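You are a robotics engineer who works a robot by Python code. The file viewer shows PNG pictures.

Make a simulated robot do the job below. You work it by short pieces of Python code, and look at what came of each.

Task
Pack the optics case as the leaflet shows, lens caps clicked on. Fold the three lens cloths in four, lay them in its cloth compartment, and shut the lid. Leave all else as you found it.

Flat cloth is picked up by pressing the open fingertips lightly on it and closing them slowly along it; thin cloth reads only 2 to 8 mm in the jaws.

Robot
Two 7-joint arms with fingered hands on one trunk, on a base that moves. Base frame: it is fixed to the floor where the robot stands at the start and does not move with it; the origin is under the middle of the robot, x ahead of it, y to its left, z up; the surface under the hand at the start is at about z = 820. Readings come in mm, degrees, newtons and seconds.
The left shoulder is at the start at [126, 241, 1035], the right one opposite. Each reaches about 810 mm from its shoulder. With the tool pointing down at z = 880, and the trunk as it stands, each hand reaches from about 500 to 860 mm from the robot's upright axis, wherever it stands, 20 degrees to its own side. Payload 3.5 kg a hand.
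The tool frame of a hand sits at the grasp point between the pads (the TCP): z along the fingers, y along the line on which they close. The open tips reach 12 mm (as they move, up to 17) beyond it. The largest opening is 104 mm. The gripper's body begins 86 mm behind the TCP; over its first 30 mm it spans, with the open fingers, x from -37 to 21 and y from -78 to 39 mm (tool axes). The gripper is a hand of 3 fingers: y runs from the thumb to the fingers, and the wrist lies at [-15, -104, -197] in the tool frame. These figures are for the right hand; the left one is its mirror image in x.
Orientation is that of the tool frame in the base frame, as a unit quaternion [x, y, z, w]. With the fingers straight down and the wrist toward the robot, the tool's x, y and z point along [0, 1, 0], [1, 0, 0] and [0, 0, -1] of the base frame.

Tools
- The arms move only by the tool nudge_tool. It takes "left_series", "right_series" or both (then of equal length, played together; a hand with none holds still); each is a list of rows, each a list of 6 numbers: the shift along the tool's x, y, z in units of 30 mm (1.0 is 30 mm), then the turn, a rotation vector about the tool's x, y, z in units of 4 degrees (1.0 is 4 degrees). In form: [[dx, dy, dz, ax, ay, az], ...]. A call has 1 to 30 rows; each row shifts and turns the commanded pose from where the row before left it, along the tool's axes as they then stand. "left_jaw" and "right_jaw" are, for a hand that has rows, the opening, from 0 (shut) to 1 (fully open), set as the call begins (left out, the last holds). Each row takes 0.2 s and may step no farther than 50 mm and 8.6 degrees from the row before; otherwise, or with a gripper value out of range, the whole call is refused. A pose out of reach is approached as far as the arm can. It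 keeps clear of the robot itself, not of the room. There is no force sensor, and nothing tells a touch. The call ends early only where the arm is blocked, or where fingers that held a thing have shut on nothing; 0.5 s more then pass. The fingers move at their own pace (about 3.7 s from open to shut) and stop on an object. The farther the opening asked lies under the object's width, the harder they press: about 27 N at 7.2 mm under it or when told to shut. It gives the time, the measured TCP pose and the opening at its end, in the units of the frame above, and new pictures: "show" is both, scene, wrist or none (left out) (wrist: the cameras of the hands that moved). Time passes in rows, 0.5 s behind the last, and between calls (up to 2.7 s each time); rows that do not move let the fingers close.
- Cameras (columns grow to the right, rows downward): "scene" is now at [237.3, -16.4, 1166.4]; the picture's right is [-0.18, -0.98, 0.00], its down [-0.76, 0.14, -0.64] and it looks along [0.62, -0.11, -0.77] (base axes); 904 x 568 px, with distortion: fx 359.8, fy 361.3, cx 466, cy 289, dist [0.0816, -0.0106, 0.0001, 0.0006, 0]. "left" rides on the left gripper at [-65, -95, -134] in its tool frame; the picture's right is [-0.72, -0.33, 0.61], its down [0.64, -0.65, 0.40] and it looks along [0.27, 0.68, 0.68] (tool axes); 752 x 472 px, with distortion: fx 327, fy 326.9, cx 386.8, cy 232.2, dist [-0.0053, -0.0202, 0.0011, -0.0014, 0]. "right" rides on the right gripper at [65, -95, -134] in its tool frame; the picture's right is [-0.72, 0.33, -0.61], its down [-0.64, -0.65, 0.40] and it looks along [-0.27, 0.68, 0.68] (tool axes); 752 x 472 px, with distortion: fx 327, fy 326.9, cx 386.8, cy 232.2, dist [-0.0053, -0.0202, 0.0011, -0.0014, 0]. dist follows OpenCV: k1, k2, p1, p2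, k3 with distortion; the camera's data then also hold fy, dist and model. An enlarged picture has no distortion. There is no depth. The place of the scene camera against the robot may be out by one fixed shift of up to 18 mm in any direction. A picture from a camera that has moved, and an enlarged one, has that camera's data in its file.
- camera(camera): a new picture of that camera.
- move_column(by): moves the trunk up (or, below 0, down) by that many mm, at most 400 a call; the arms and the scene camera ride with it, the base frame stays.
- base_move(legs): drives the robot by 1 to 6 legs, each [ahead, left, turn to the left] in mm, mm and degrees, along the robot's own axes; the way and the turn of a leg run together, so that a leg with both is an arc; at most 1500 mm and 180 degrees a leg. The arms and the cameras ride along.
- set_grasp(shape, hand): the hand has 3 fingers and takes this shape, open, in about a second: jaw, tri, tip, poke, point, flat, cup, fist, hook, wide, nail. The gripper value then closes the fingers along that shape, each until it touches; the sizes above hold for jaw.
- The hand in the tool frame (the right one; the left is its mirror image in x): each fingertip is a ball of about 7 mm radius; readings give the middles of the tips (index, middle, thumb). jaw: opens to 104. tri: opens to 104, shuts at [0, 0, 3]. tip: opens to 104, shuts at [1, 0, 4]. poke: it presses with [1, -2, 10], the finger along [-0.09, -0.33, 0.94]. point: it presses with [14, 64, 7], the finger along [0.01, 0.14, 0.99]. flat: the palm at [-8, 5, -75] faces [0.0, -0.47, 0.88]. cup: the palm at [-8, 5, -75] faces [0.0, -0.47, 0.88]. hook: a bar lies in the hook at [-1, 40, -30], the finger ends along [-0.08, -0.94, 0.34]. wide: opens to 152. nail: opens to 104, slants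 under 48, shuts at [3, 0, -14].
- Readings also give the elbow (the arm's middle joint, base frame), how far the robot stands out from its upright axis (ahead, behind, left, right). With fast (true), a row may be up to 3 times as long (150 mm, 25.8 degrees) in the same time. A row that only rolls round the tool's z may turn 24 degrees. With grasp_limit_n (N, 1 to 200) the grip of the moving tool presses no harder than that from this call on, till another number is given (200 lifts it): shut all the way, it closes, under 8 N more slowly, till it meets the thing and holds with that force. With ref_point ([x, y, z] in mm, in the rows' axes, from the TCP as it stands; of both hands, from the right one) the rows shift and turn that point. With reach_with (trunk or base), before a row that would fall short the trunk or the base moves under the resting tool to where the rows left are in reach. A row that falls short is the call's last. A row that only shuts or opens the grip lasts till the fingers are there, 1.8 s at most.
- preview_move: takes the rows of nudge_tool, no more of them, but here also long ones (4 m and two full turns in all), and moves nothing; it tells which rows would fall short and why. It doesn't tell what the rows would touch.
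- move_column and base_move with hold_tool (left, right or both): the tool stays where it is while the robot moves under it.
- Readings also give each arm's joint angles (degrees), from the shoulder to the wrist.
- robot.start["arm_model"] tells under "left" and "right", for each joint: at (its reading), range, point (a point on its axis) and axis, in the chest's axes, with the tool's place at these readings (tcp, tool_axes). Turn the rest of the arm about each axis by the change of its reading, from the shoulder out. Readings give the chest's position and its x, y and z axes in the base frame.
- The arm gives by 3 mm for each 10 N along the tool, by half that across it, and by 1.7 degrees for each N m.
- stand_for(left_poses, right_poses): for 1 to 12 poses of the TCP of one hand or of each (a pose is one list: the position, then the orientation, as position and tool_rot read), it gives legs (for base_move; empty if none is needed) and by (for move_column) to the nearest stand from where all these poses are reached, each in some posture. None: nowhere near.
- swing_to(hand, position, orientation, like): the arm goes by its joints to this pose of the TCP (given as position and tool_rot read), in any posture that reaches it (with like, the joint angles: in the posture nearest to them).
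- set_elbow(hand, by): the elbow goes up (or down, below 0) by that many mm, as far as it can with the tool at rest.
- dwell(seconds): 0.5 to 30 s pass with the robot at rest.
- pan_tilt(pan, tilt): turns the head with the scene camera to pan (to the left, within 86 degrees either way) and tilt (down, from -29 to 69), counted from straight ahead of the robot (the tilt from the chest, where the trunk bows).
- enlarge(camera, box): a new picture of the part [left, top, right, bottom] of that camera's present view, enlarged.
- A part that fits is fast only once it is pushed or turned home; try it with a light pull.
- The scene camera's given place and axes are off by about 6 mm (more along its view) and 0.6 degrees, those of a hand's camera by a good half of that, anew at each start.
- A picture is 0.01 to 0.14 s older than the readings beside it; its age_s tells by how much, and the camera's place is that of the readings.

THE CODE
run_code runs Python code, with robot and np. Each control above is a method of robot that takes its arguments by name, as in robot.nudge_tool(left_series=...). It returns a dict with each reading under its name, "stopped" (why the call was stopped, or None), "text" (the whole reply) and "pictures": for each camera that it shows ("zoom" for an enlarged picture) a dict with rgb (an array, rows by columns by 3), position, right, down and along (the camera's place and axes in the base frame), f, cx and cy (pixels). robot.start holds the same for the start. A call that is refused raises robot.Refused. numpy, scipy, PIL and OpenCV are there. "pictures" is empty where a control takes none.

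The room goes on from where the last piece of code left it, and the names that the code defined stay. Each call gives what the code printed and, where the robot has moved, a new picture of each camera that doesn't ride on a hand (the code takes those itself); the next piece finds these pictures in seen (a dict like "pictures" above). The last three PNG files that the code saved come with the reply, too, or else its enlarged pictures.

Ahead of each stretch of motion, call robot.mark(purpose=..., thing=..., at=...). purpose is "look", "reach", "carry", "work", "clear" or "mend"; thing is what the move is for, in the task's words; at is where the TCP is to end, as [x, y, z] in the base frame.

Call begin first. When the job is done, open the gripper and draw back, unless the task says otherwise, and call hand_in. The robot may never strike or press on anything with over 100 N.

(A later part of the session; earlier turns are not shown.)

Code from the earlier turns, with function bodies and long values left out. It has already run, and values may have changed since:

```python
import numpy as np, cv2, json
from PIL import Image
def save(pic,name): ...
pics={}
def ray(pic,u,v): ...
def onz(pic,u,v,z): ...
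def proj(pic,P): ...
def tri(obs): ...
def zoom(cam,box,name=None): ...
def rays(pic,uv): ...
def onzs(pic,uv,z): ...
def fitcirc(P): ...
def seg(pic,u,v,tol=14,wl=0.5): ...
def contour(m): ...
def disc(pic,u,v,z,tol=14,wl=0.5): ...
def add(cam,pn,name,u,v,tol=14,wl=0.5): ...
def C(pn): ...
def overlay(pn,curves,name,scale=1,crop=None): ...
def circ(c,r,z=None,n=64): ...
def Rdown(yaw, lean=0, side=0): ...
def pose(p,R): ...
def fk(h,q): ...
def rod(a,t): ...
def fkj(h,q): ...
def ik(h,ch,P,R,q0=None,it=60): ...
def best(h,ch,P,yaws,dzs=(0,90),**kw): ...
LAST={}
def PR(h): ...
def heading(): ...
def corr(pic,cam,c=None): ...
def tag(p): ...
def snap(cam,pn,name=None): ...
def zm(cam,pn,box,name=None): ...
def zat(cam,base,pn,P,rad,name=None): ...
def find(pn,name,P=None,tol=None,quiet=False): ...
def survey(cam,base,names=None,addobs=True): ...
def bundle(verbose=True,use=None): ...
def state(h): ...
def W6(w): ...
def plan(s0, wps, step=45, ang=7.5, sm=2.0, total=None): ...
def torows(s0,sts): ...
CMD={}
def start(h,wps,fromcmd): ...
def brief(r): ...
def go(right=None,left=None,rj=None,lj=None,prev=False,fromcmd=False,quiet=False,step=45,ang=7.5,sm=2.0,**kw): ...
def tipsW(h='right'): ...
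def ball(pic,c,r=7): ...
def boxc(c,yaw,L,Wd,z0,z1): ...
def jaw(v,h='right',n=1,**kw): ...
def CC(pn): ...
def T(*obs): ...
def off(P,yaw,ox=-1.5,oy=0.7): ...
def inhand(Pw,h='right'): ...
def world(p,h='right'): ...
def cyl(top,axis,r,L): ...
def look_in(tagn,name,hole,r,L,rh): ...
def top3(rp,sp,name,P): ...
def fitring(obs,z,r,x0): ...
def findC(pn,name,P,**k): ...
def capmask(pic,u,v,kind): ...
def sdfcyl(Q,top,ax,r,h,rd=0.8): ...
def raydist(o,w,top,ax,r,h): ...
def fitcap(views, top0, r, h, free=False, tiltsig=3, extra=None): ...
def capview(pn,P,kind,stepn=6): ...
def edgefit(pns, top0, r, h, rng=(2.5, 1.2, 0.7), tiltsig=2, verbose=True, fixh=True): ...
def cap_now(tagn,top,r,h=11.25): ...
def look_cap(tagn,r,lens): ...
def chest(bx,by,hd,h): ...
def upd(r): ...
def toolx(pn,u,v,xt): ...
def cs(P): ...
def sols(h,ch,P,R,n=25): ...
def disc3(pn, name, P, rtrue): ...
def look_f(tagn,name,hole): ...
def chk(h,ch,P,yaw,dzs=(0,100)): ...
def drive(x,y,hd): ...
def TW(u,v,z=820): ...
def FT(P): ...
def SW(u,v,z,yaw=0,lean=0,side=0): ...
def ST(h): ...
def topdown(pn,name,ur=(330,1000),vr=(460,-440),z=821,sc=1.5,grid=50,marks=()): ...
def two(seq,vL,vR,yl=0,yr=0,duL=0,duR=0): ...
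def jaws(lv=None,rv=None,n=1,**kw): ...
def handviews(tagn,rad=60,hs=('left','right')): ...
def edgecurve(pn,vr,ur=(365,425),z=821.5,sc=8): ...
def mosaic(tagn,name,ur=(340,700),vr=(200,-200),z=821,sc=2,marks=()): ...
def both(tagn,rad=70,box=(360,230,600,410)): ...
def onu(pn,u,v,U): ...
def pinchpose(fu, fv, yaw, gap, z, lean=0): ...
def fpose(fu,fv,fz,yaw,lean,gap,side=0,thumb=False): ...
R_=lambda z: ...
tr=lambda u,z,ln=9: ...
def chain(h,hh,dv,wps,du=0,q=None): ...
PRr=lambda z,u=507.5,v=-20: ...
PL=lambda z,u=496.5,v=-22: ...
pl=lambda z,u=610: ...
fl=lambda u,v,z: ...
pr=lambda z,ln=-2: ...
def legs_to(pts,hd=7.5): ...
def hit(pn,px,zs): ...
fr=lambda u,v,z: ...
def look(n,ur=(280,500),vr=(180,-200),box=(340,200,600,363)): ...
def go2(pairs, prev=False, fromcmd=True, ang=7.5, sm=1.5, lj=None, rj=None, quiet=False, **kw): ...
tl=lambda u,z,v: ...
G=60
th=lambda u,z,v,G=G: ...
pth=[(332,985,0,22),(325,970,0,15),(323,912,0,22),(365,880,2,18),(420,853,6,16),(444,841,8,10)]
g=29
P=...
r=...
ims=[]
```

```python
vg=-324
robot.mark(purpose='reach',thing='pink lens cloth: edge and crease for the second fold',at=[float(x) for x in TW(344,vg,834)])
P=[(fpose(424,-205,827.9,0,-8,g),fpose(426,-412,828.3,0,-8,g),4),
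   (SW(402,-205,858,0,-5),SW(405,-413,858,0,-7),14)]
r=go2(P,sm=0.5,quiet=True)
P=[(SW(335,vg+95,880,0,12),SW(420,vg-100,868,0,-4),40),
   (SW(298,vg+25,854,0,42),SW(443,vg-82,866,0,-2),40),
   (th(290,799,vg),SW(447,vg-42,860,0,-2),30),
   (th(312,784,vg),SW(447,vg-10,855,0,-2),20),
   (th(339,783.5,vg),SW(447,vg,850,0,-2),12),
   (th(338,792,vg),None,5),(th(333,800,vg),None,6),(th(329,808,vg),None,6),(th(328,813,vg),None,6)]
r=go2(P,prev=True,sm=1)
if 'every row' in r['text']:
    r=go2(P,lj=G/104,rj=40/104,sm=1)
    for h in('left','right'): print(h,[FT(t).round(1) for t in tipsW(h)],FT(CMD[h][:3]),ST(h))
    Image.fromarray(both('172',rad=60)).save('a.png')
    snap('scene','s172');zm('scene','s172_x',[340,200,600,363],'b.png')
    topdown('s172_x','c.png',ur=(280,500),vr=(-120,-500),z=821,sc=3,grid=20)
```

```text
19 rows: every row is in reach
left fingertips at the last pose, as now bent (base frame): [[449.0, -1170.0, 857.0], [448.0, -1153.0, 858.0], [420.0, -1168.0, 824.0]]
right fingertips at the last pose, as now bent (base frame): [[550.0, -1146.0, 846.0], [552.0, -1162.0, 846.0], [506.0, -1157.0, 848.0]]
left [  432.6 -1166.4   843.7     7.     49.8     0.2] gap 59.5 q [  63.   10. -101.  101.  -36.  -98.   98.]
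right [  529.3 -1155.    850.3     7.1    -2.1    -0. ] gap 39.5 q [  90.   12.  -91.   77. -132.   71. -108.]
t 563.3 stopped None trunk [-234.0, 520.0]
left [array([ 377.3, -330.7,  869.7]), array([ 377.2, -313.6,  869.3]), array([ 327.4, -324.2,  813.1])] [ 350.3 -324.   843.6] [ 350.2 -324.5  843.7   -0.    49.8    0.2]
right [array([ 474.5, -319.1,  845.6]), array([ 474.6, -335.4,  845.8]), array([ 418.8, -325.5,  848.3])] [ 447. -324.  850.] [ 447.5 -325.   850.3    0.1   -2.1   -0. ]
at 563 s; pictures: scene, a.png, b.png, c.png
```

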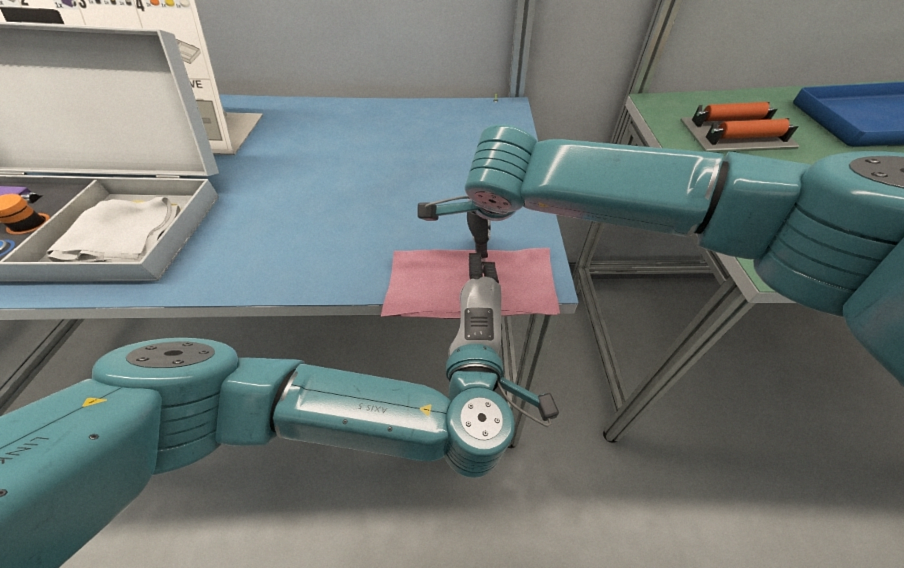

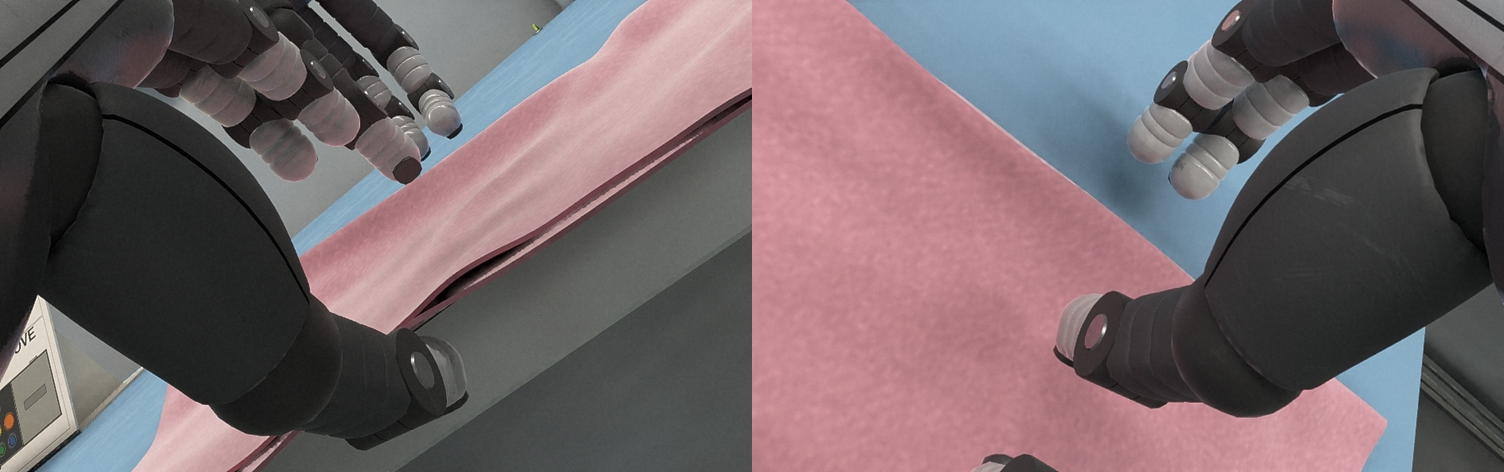

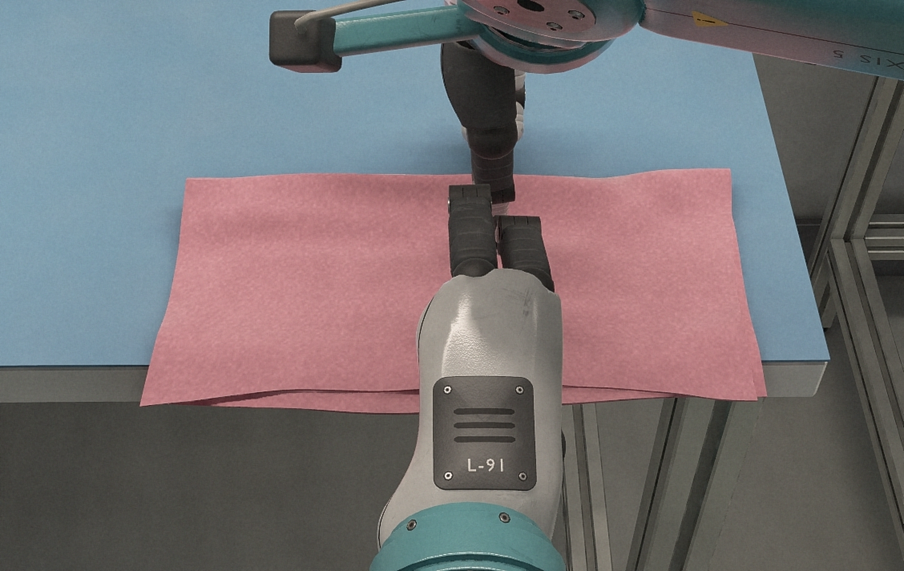

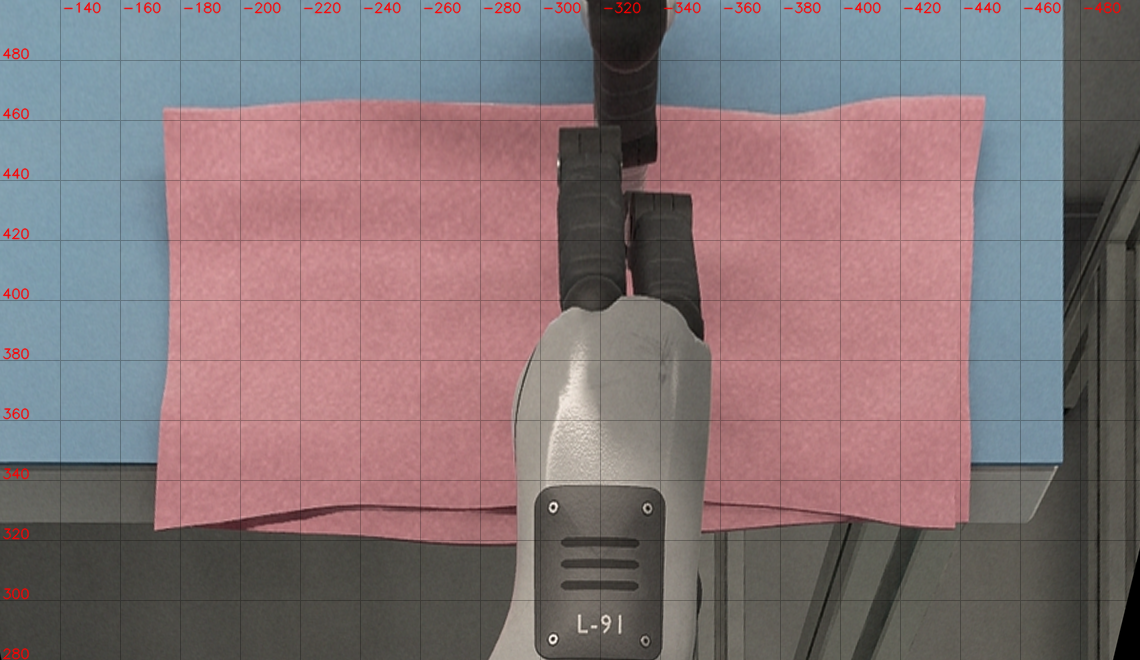

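```python
P=[(th(334,816,vg,52),SW(451,vg,841,0,-2),5),(th(339.5,825,vg,44),SW(451,vg,832.2,0,-2),5)]
r=go2(P,lj=44/104,sm=0.5,quiet=True)
for h in('left','right'): print(h,[FT(t).round(1) for t in tipsW(h)],FT(CMD[h][:3]),ST(h))
a=both('173',rad=60)
r=go(left=[SW(344,vg,834,0,50)],right=[SW(451,vg,832.2,0,-2)],step=3,sm=0,lj=0,rj=0,grasp_limit_n=15,fromcmd=True)
for h in('left','right'): print(h,LAST[h+'_fingertips'],FT(CMD[h][:3]),ST(h))
Image.fromarray(np.concatenate([a,both('174',rad=50)],0)).save('a.png')
snap('scene','s174');zm('scene','s174_x',[340,200,600,363],'b.png')
```

```text
left [array([ 377.8, -330.4,  868.8]), array([ 377.8, -313.7,  869.3]), array([ 339.3, -324.3,  824.9])] [ 356.7 -324.   849.5] [ 356.3 -324.5  849.6   -0.    49.8    0.2]
right [array([ 478.9, -319.2,  828.6]), array([ 479. , -335.5,  828.8]), array([ 423.3, -325.5,  831.2])] [ 451.  -324.   832.2] [ 452.  -325.   833.3   -0.    -2.     0. ]
left [  426.1 -1167.    833.8     7.1    49.9     0. ] gap 0.0 q [  61.   10. -102.  101.  -38.  -98.   99.]
right [  532.9 -1154.1   834.5     7.1    -2.1    -0. ] gap 0.0 q [  89.   11.  -92.   74. -133.   69. -108.]
t 566.6 stopped None trunk [-234.0, 520.0]
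left [[-6.6, 3.5, 4.4], [11.0, 4.3, 4.5], [-0.4, -10.3, 5.5]] [ 344. -324.  834.] [ 343.6 -324.3  833.8    0.1   49.9    0. ]
right [[6.8, 3.3, 5.2], [-11.8, 4.4, 4.7], [-0.4, -10.9, 4.7]] [ 451.  -324.   832.2] [ 451.2 -324.5  834.5    0.1   -2.1   -0. ]
at 567 s; pictures: scene, a.png, b.png
```

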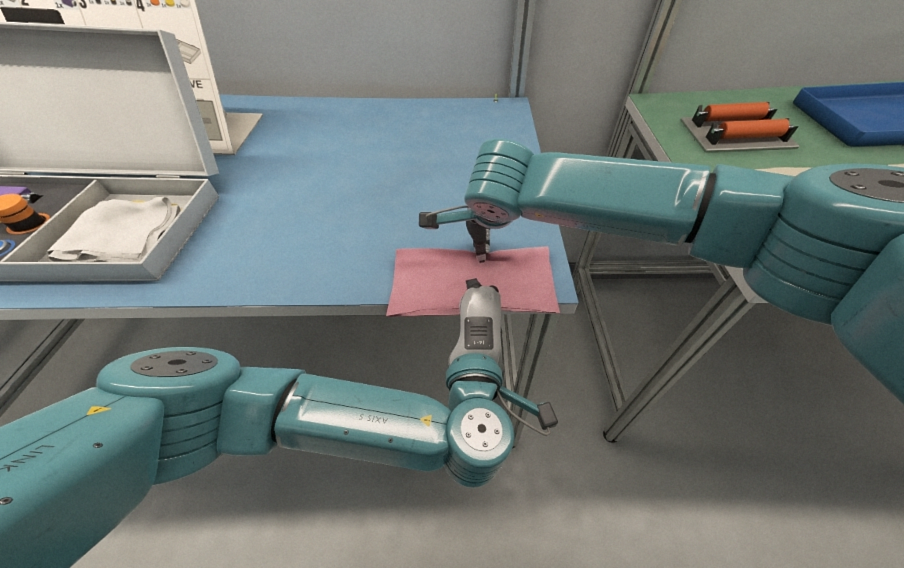

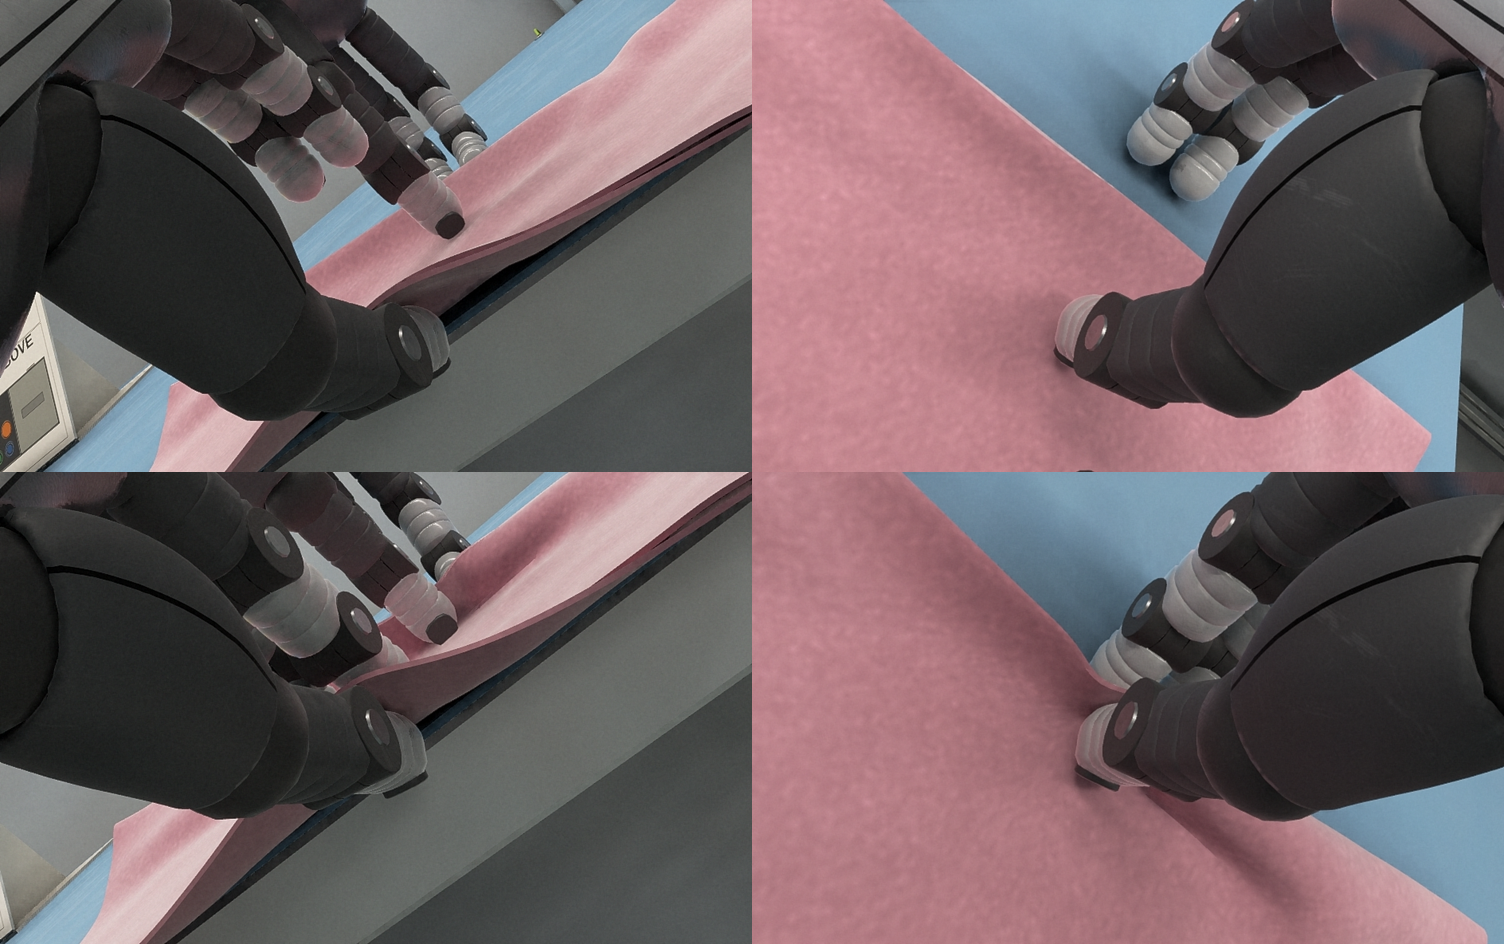

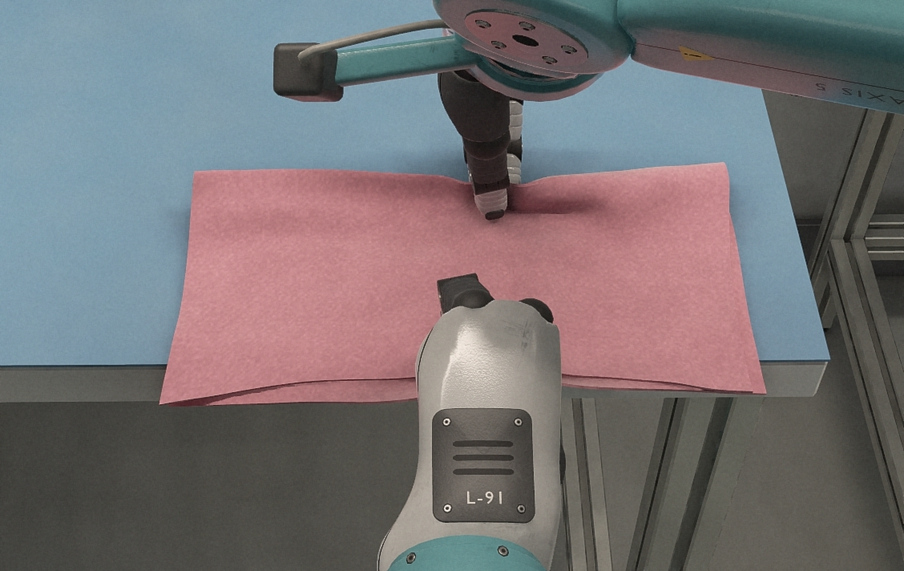

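```python
robot.mark(purpose='work',thing='pink lens cloth: second fold',at=[float(x) for x in TW(346,vg,1005)])
P=[(SW(344.5,vg,852,0,49),SW(451.5,vg,854,0,-2),8),(SW(346,vg,880,0,44),SW(452,vg,882,0,-3),16)]
r=go2(P,sm=1)
for h in('left','right'): print(h,LAST[h+'_fingertips'],ST(h))
Image.fromarray(both('175',rad=90)).save('a.png')
snap('scene','s175');zm('scene','s175_x',[340,200,600,363],'b.png')
```

```text
left [  427.7 -1166.6   879.8     6.8    43.9     0.2] gap 0.0 q [  66.   11.  -95.  110.  -27. -100.   91.]
right [  533.4 -1154.    882.3     7.1    -2.9     0. ] gap 0.0 q [  94.   12.  -89.   76. -128.   74. -111.]
t 569.0 stopped None trunk [-234.0, 520.0]
left [[-9.0, 2.1, 3.5], [11.7, 0.4, 3.6], [-1.3, -7.8, 4.9]] [ 345.3 -324.1  879.8   -0.2   43.9    0.2]
right [[2.7, 4.8, 5.0], [-10.2, 2.9, 5.5], [-2.2, -9.8, 3.9]] [ 451.7 -324.5  882.3    0.1   -2.9    0. ]
at 569 s; pictures: scene, a.png, b.png
```

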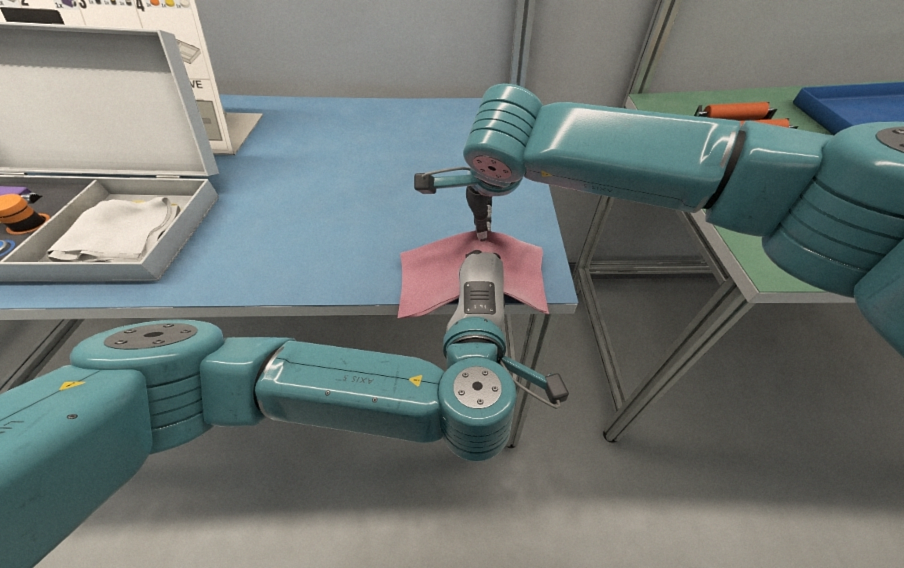

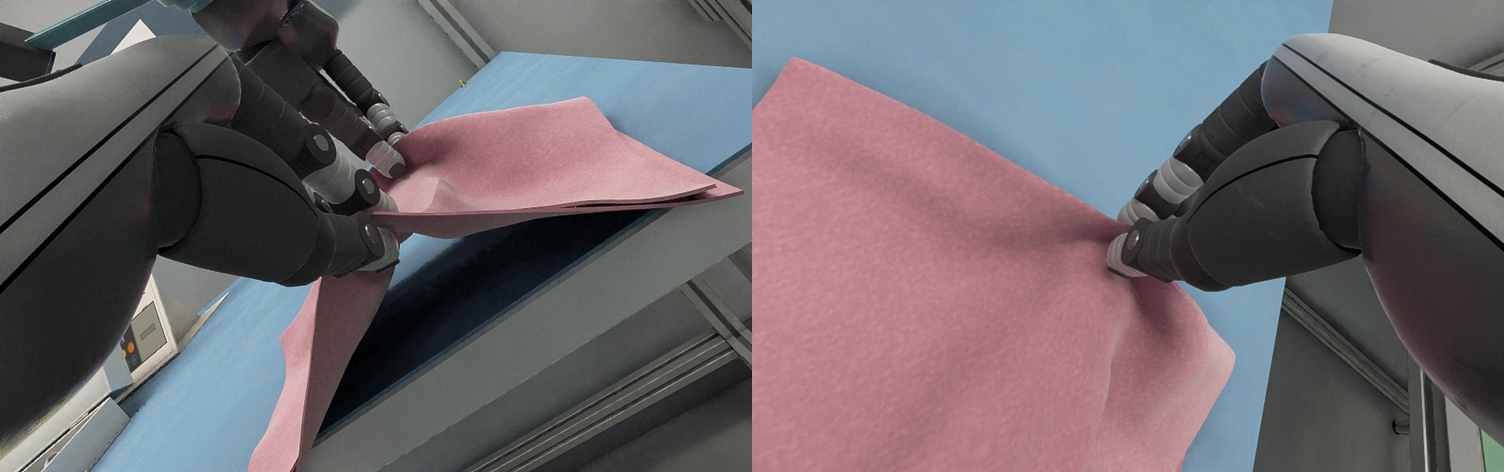

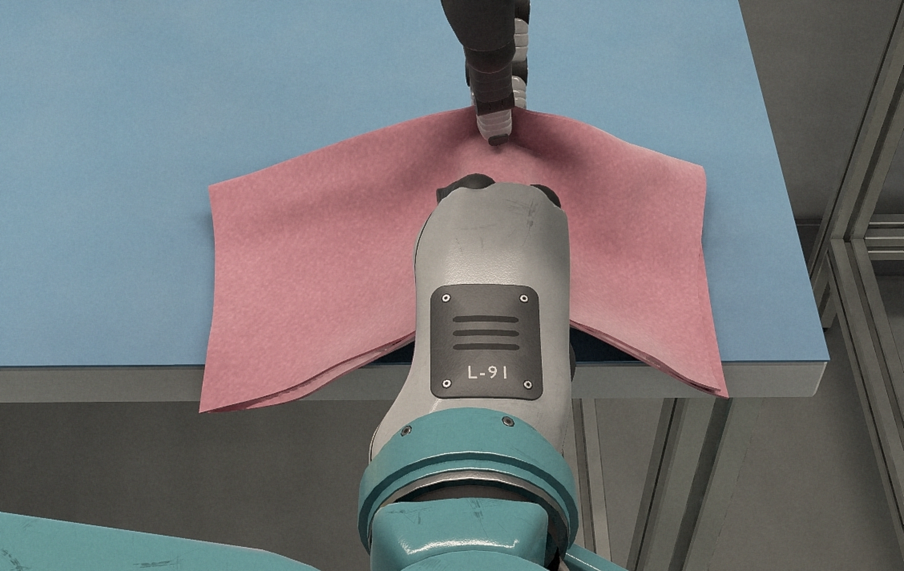

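```python
P=[(SW(347,vg,945,0,32),SW(452.5,vg,946,0,-5),25),(SW(347,vg,1005,0,22),SW(453,vg,1005,0,-6),25)]
r=go2(P,prev=True)
if 'every row' in r['text']:
    r=go2(P,quiet=True)
    for h in('left','right'): print(h,LAST[h+'_fingertips'],ST(h),r['stopped'])
    snap('left','l176');snap('right','r176')
    Image.fromarray(np.concatenate([np.asarray(pics[k]['rgb']).astype(np.uint8) for k in('l176','r176')],1)).save('a.png')
```

```text
7 rows: every row is in reach
left fingertips at the last pose, as now bent (base frame): [[433.0, -1175.0, 1002.0], [428.0, -1155.0, 1002.0], [423.0, -1168.0, 997.0]]
right fingertips at the last pose, as now bent (base frame): [[539.0, -1151.0, 1000.0], [538.0, -1163.0, 1000.0], [525.0, -1157.0, 1002.0]]
left [[-9.0, 2.1, 3.5], [11.7, 0.4, 3.6], [-1.3, -7.8, 4.9]] [ 346.7 -324.7 1004.9   -0.1   22.2   -0. ] None
right [[2.7, 4.8, 5.0], [-10.2, 2.9, 5.5], [-2.2, -9.8, 3.9]] [ 452.5 -324.4 1005.4    0.1   -5.9    0.1] None
at 571 s; pictures: scene, a.png
```

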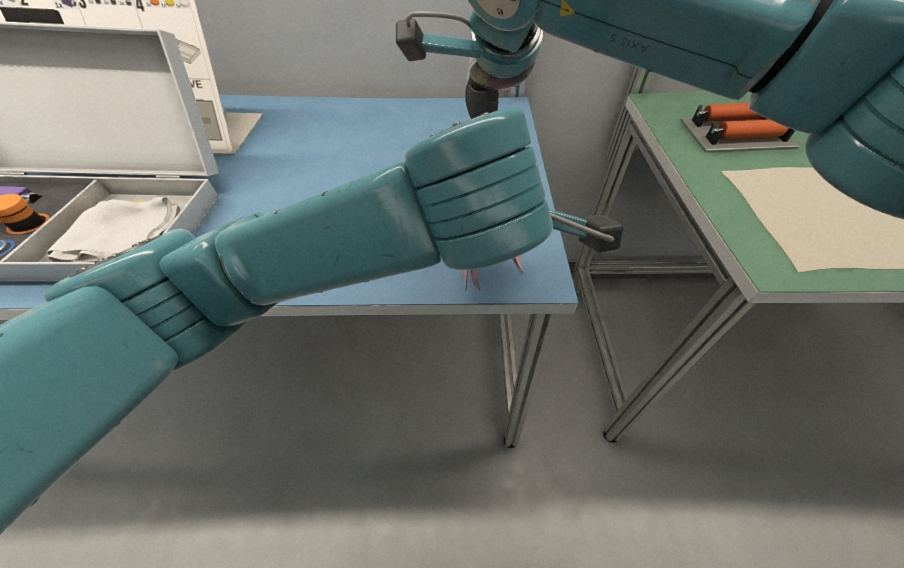

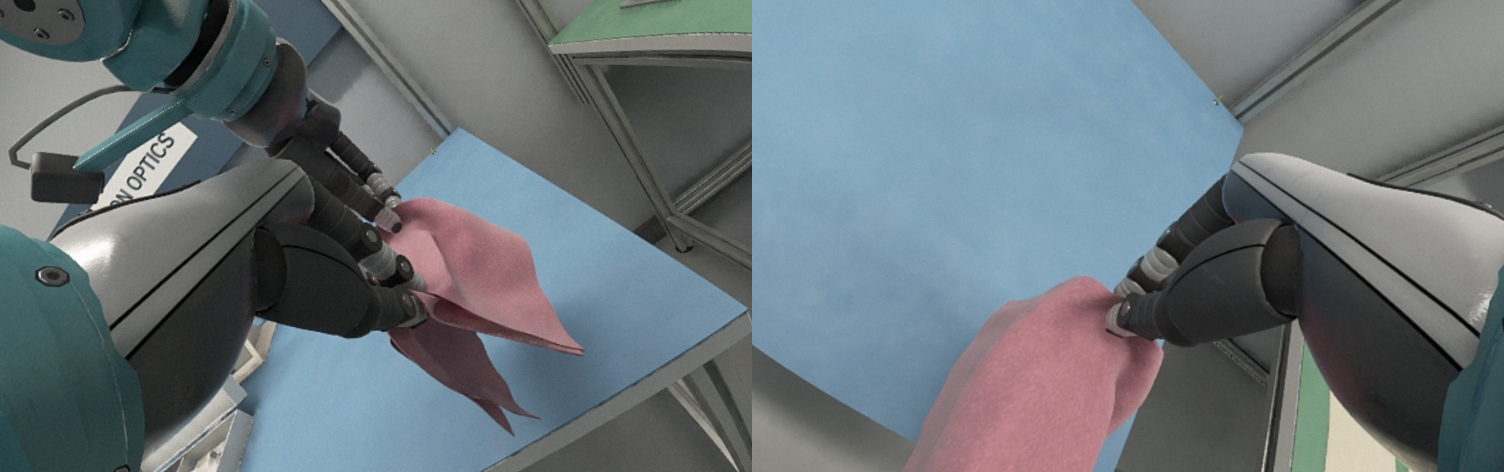

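```python
robot.mark(purpose='carry',thing='pink lens cloth to the cloth compartment',at=[float(x) for x in TW(472,330,866)])
r=upd(robot.base_move(legs=legs_to([(-52,132)],hd=7.0)));CMD.clear()
print(r['stopped'],FT([*LAST['robot x, y, heading'][:2],0]),LAST['robot x, y, heading'],ST('left'),ST('right'))
r=upd(robot.base_move(legs=legs_to([(-50,275)],hd=7.3),hold_tool='both'));CMD.clear()
print(r['stopped'],FT([*LAST['robot x, y, heading'][:2],0]),LAST['robot x, y, heading'],ST('left'),ST('right'));brief(r)
snap('left','l177');snap('right','r177');snap('scene','s177')
Image.fromarray(np.concatenate([np.asarray(pics[k]['rgb']).astype(np.uint8) for k in('l177','r177')],1)).save('a.png')
```

```text
None [-54.6 135.6   0. ] [-25.2, -759.1, 7.1] [ 466.6  116.7 1004.5    0.3   22.2    0. ] [ 572.5  117.7 1005.3    0.6   -5.9    0.1]
None [-47.7 273.6   0. ] [-35.2, -621.3, 7.2] [ 466.5  115.1 1004.7    0.5   22.2    0. ] [ 571.9  116.3 1005.2    0.7   -5.9    0.2]
left [ 494.5 -715.9 1004.7    7.5   22.2    0. ] gap 0.0 q [  82.  -19.  -72.   85.    5. -107.   74.]
right [ 599.  -701.9 1005.2    7.7   -5.9    0.2] gap 0.0 q [ 104.   33.  -81.   87. -112.   82. -127.]
t 577.9 stopped None trunk [-234.0, 520.0]
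at 578 s; pictures: scene, a.png
```

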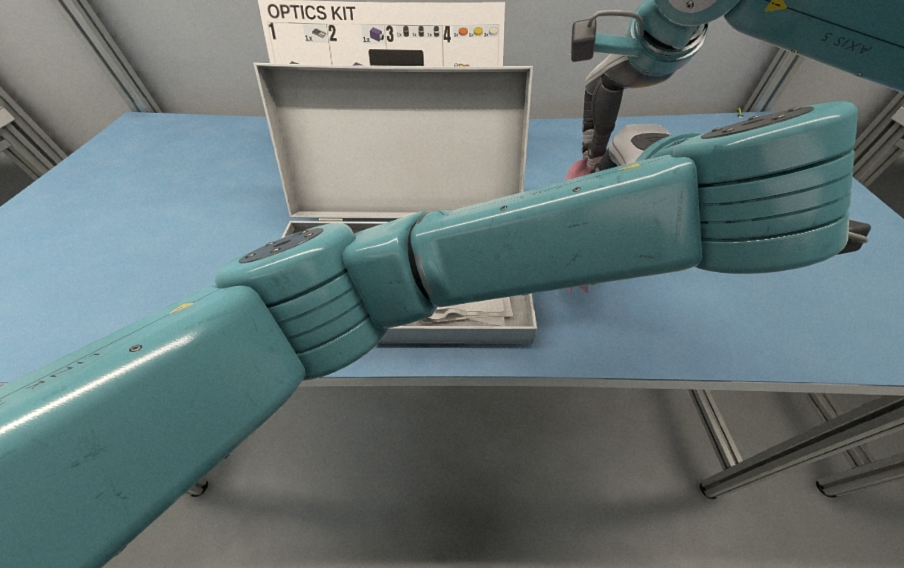

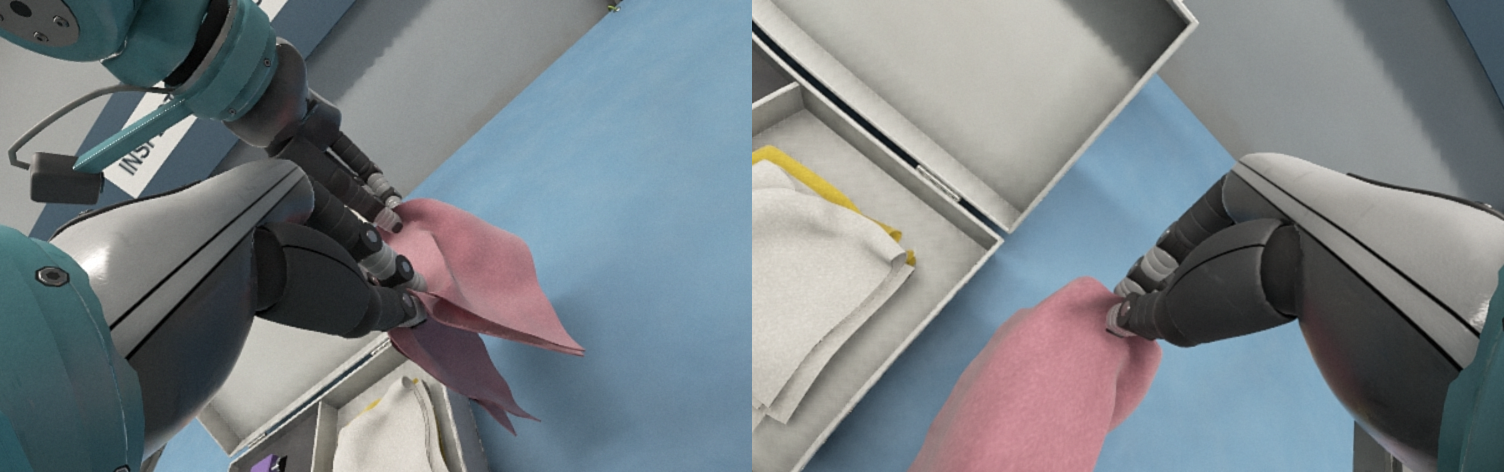

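```python
sw=[(150,972,30),(185,932,30),(240,910,25),(288,888,20),(324,866,14)]
P=[(SW(472,v,z,0,22),SW(578,v,z-2,0,-6),s) for v,z,s in sw]
r=go2(P,prev=True,fromcmd=False)
if 'every row' in r['text']:
    r=go2(P,fromcmd=False)
    for h in('left','right'): print(h,LAST[h+'_fingertips'],ST(h))
    snap('left','l178');snap('right','r178');snap('scene','s178')
    Image.fromarray(np.concatenate([np.asarray(pics[k]['rgb']).astype(np.uint8) for k in('l178','r178')],1)).save('a.png')
    zm('scene','s178_x',[360,205,580,343],'b.png')
    zm('left','l178_x',[400,100,680,276],'c.png')
```

```text
13 rows: every row is in reach
left fingertips at the last pose, as now bent (base frame): [[478.0, -517.0, 863.0], [474.0, -496.0, 864.0], [469.0, -510.0, 859.0]]
right fingertips at the last pose, as now bent (base frame): [[584.0, -492.0, 858.0], [583.0, -504.0, 859.0], [571.0, -498.0, 861.0]]
left [ 475.  -508.   866.     6.9   21.9   -0. ] gap 0.0 q [ 80.  25. -95. 119.   8. -93.  95.]
right [ 579.9 -494.9  863.8    7.1   -6.     0. ] gap 0.0 q [  92.   -3.  -90.   57. -126.   72. -114.]
t 581.2 stopped None trunk [-234.0, 520.0]
left [[-9.0, 2.1, 3.5], [11.7, 0.4, 3.6], [-1.3, -7.8, 4.9]] [472.5 323.8 866.   -0.1  21.9  -0. ]
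right [[2.7, 4.8, 5.0], [-10.2, 2.9, 5.5], [-2.2, -9.8, 3.9]] [578.2 324.1 863.8   0.1  -6.    0. ]
at 581 s; pictures: scene, a.png, b.png, c.png
```

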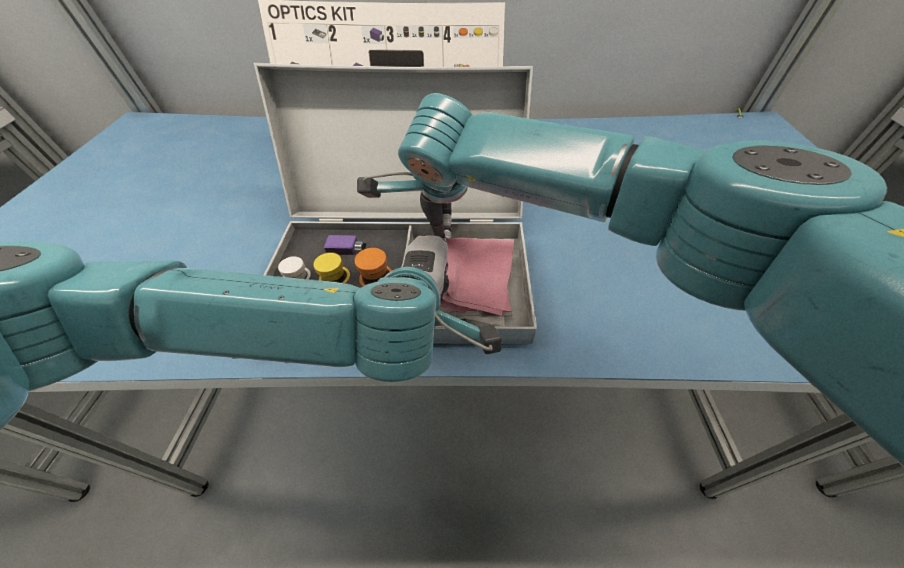

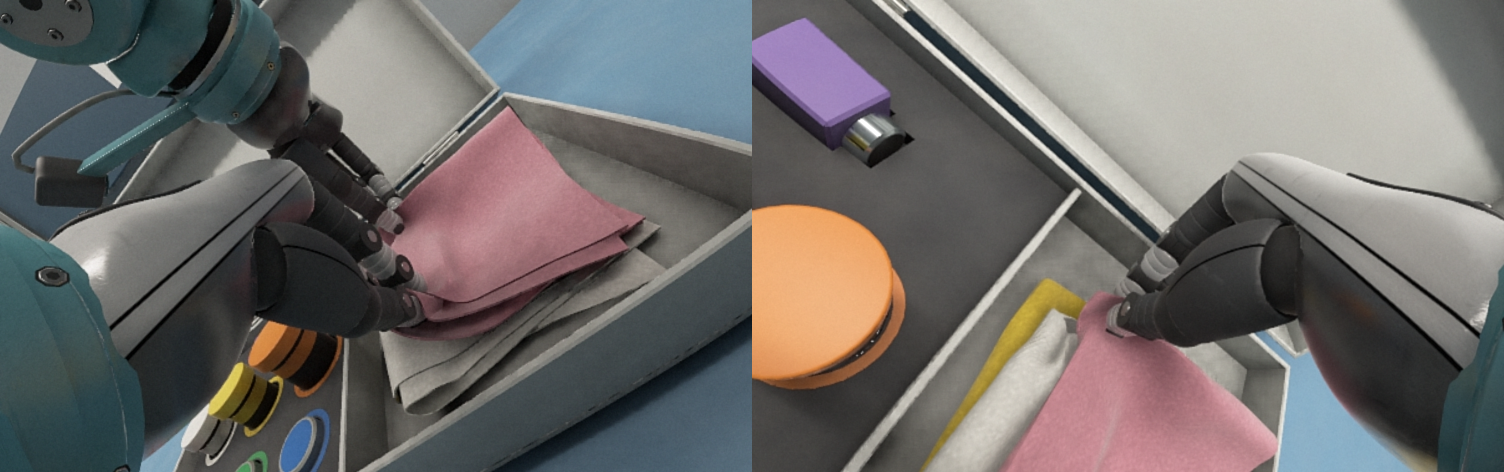

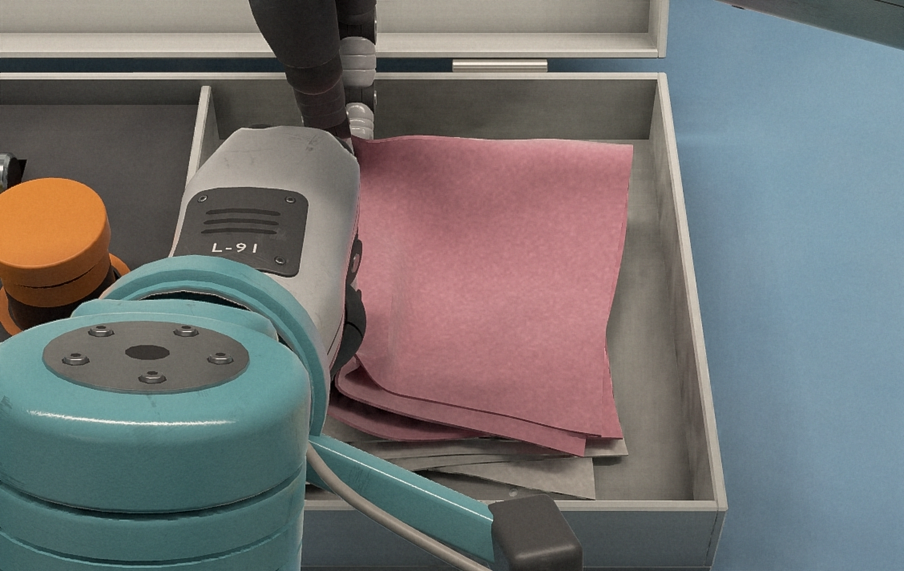

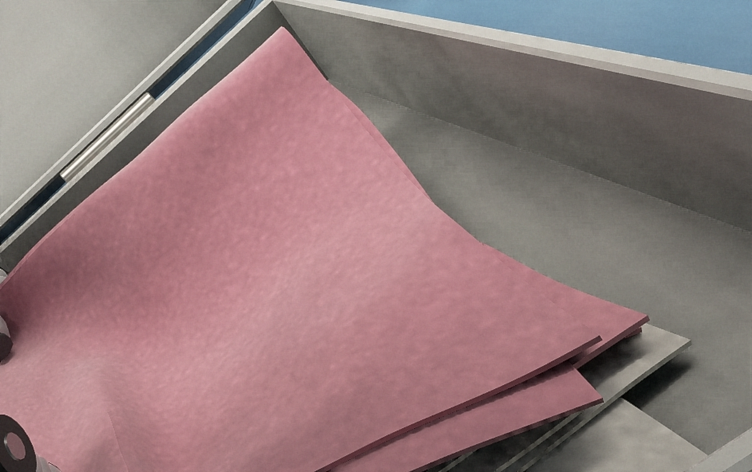

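```python
zm('left','l178_y',[560,185,686,264],'a.png')
zm('scene','s178_y',[430,270,581,365],'b.png')
P,e=T(('s178_x',632,145),('l178_x',283,27));print('far',FT(P).round(1),np.round(e,1))
P,e=T(('s178_x',623,437),('l178_x',650,318));print('B',FT(P).round(1),np.round(e,1))
P,e=T(('s178_x',585,456),('l178_x',602,402));print('D',FT(P).round(1),np.round(e,1))
P,e=T(('s178_x',600,435),('l178_x',601,338));print('A',FT(P).round(1),np.round(e,1))
```

```text
far [561.3 204.  869.9] [0.1 0.1]
B [447.4 212.9 833.4] [0.5 0.5]
D [441. 227. 831.] [0.8 0.8]
A [442.1 222.1 841.7] [0.4 0.4]
at 581 s; pictures: a.png, b.png
```

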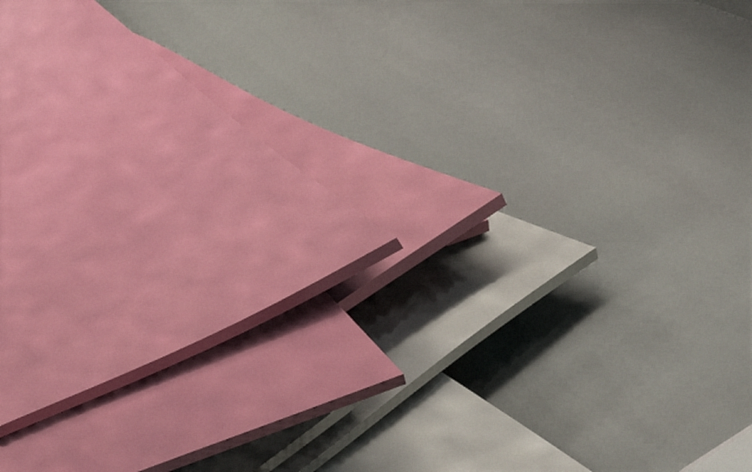

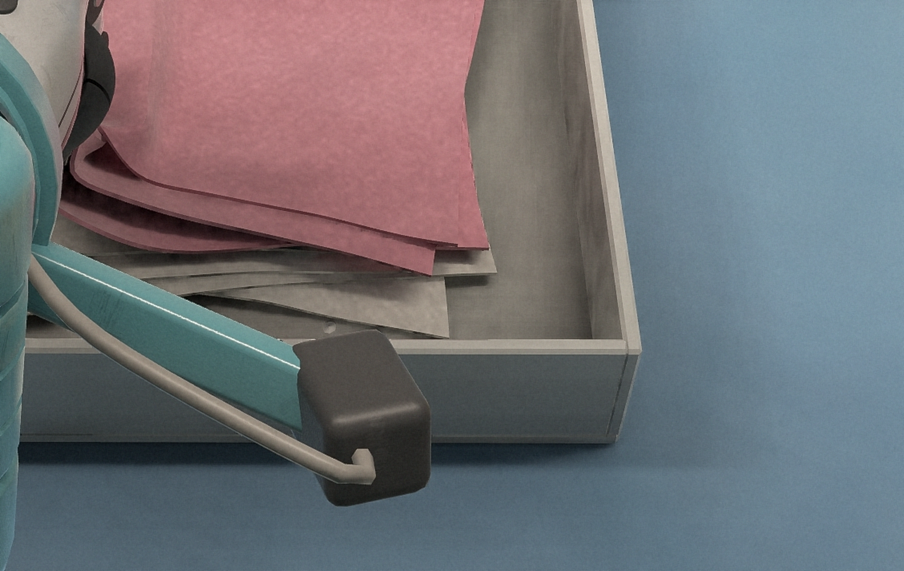

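```python
r=go2([(SW(472,325,862,0,22),SW(578,325,860,0,-6),5)],sm=0.5,quiet=True)
robot.mark(purpose='clear',thing='pink lens cloth',at=[float(x) for x in TW(440,330,908)])
r=jaws(0.2,0.2)
P=[(SW(457,325,866,0,22),SW(577,325,870,0,-6),8),(SW(446,325,880,0,22),SW(575,325,888,0,-6),14),(SW(440,330,906,0,22),SW(572,318,912,0,-6),25)]
r=go2(P,prev=True)
if 'every row' in r['text']:
    r=go2(P)
    snap('left','l179');snap('right','r179');snap('scene','s179')
    Image.fromarray(np.concatenate([np.asarray(pics[k]['rgb']).astype(np.uint8) for k in('l179','r179')],1)).save('a.png')
    zm('scene','s179_x',[360,205,580,343],'b.png')
    ims=[]
    for pn in('r179','s179_x','l179'):
        topdown(pn,'c.png',ur=(400,620),vr=(390,190),z=865,sc=2.6,grid=20);ims.append(np.array(Image.open('c.png')))
    Image.fromarray(np.concatenate(ims,1)).save('c.png')
```

```text
left gap 21.7 tips [[-4.8, 18.0, 4.7], [11.6, 17.8, 3.8], [-0.2, -17.9, 2.9]] [472.1 325.2 862.1  -0.1  21.8   0.1]
right gap 21.7 tips [[5.9, 18.1, 4.2], [-10.6, 16.1, 3.2], [-0.6, -17.8, 3.3]] [578.1 325.7 860.    0.1  -5.9   0.1]
t 583.5 None
6 rows: every row is in reach
left fingertips at the last pose, as now bent (base frame): [[460.0, -510.0, 909.0], [458.0, -493.0, 909.0], [425.0, -508.0, 896.0]]
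right fingertips at the last pose, as now bent (base frame): [[591.0, -493.0, 906.0], [591.0, -510.0, 907.0], [556.0, -503.0, 911.0]]
left [ 441.8 -505.9  906.3    6.9   21.8    0.1] gap 21.5 q [  82.   26.  -92.  129.   12. -102.   94.]
right [ 575.  -501.3  911.9    7.1   -5.9    0.1] gap 22.2 q [  97.   -0.  -87.   63. -123.   77. -114.]
t 585.2 stopped None trunk [-234.0, 520.0]
at 585 s; pictures: scene, a.png, b.png, c.png
```

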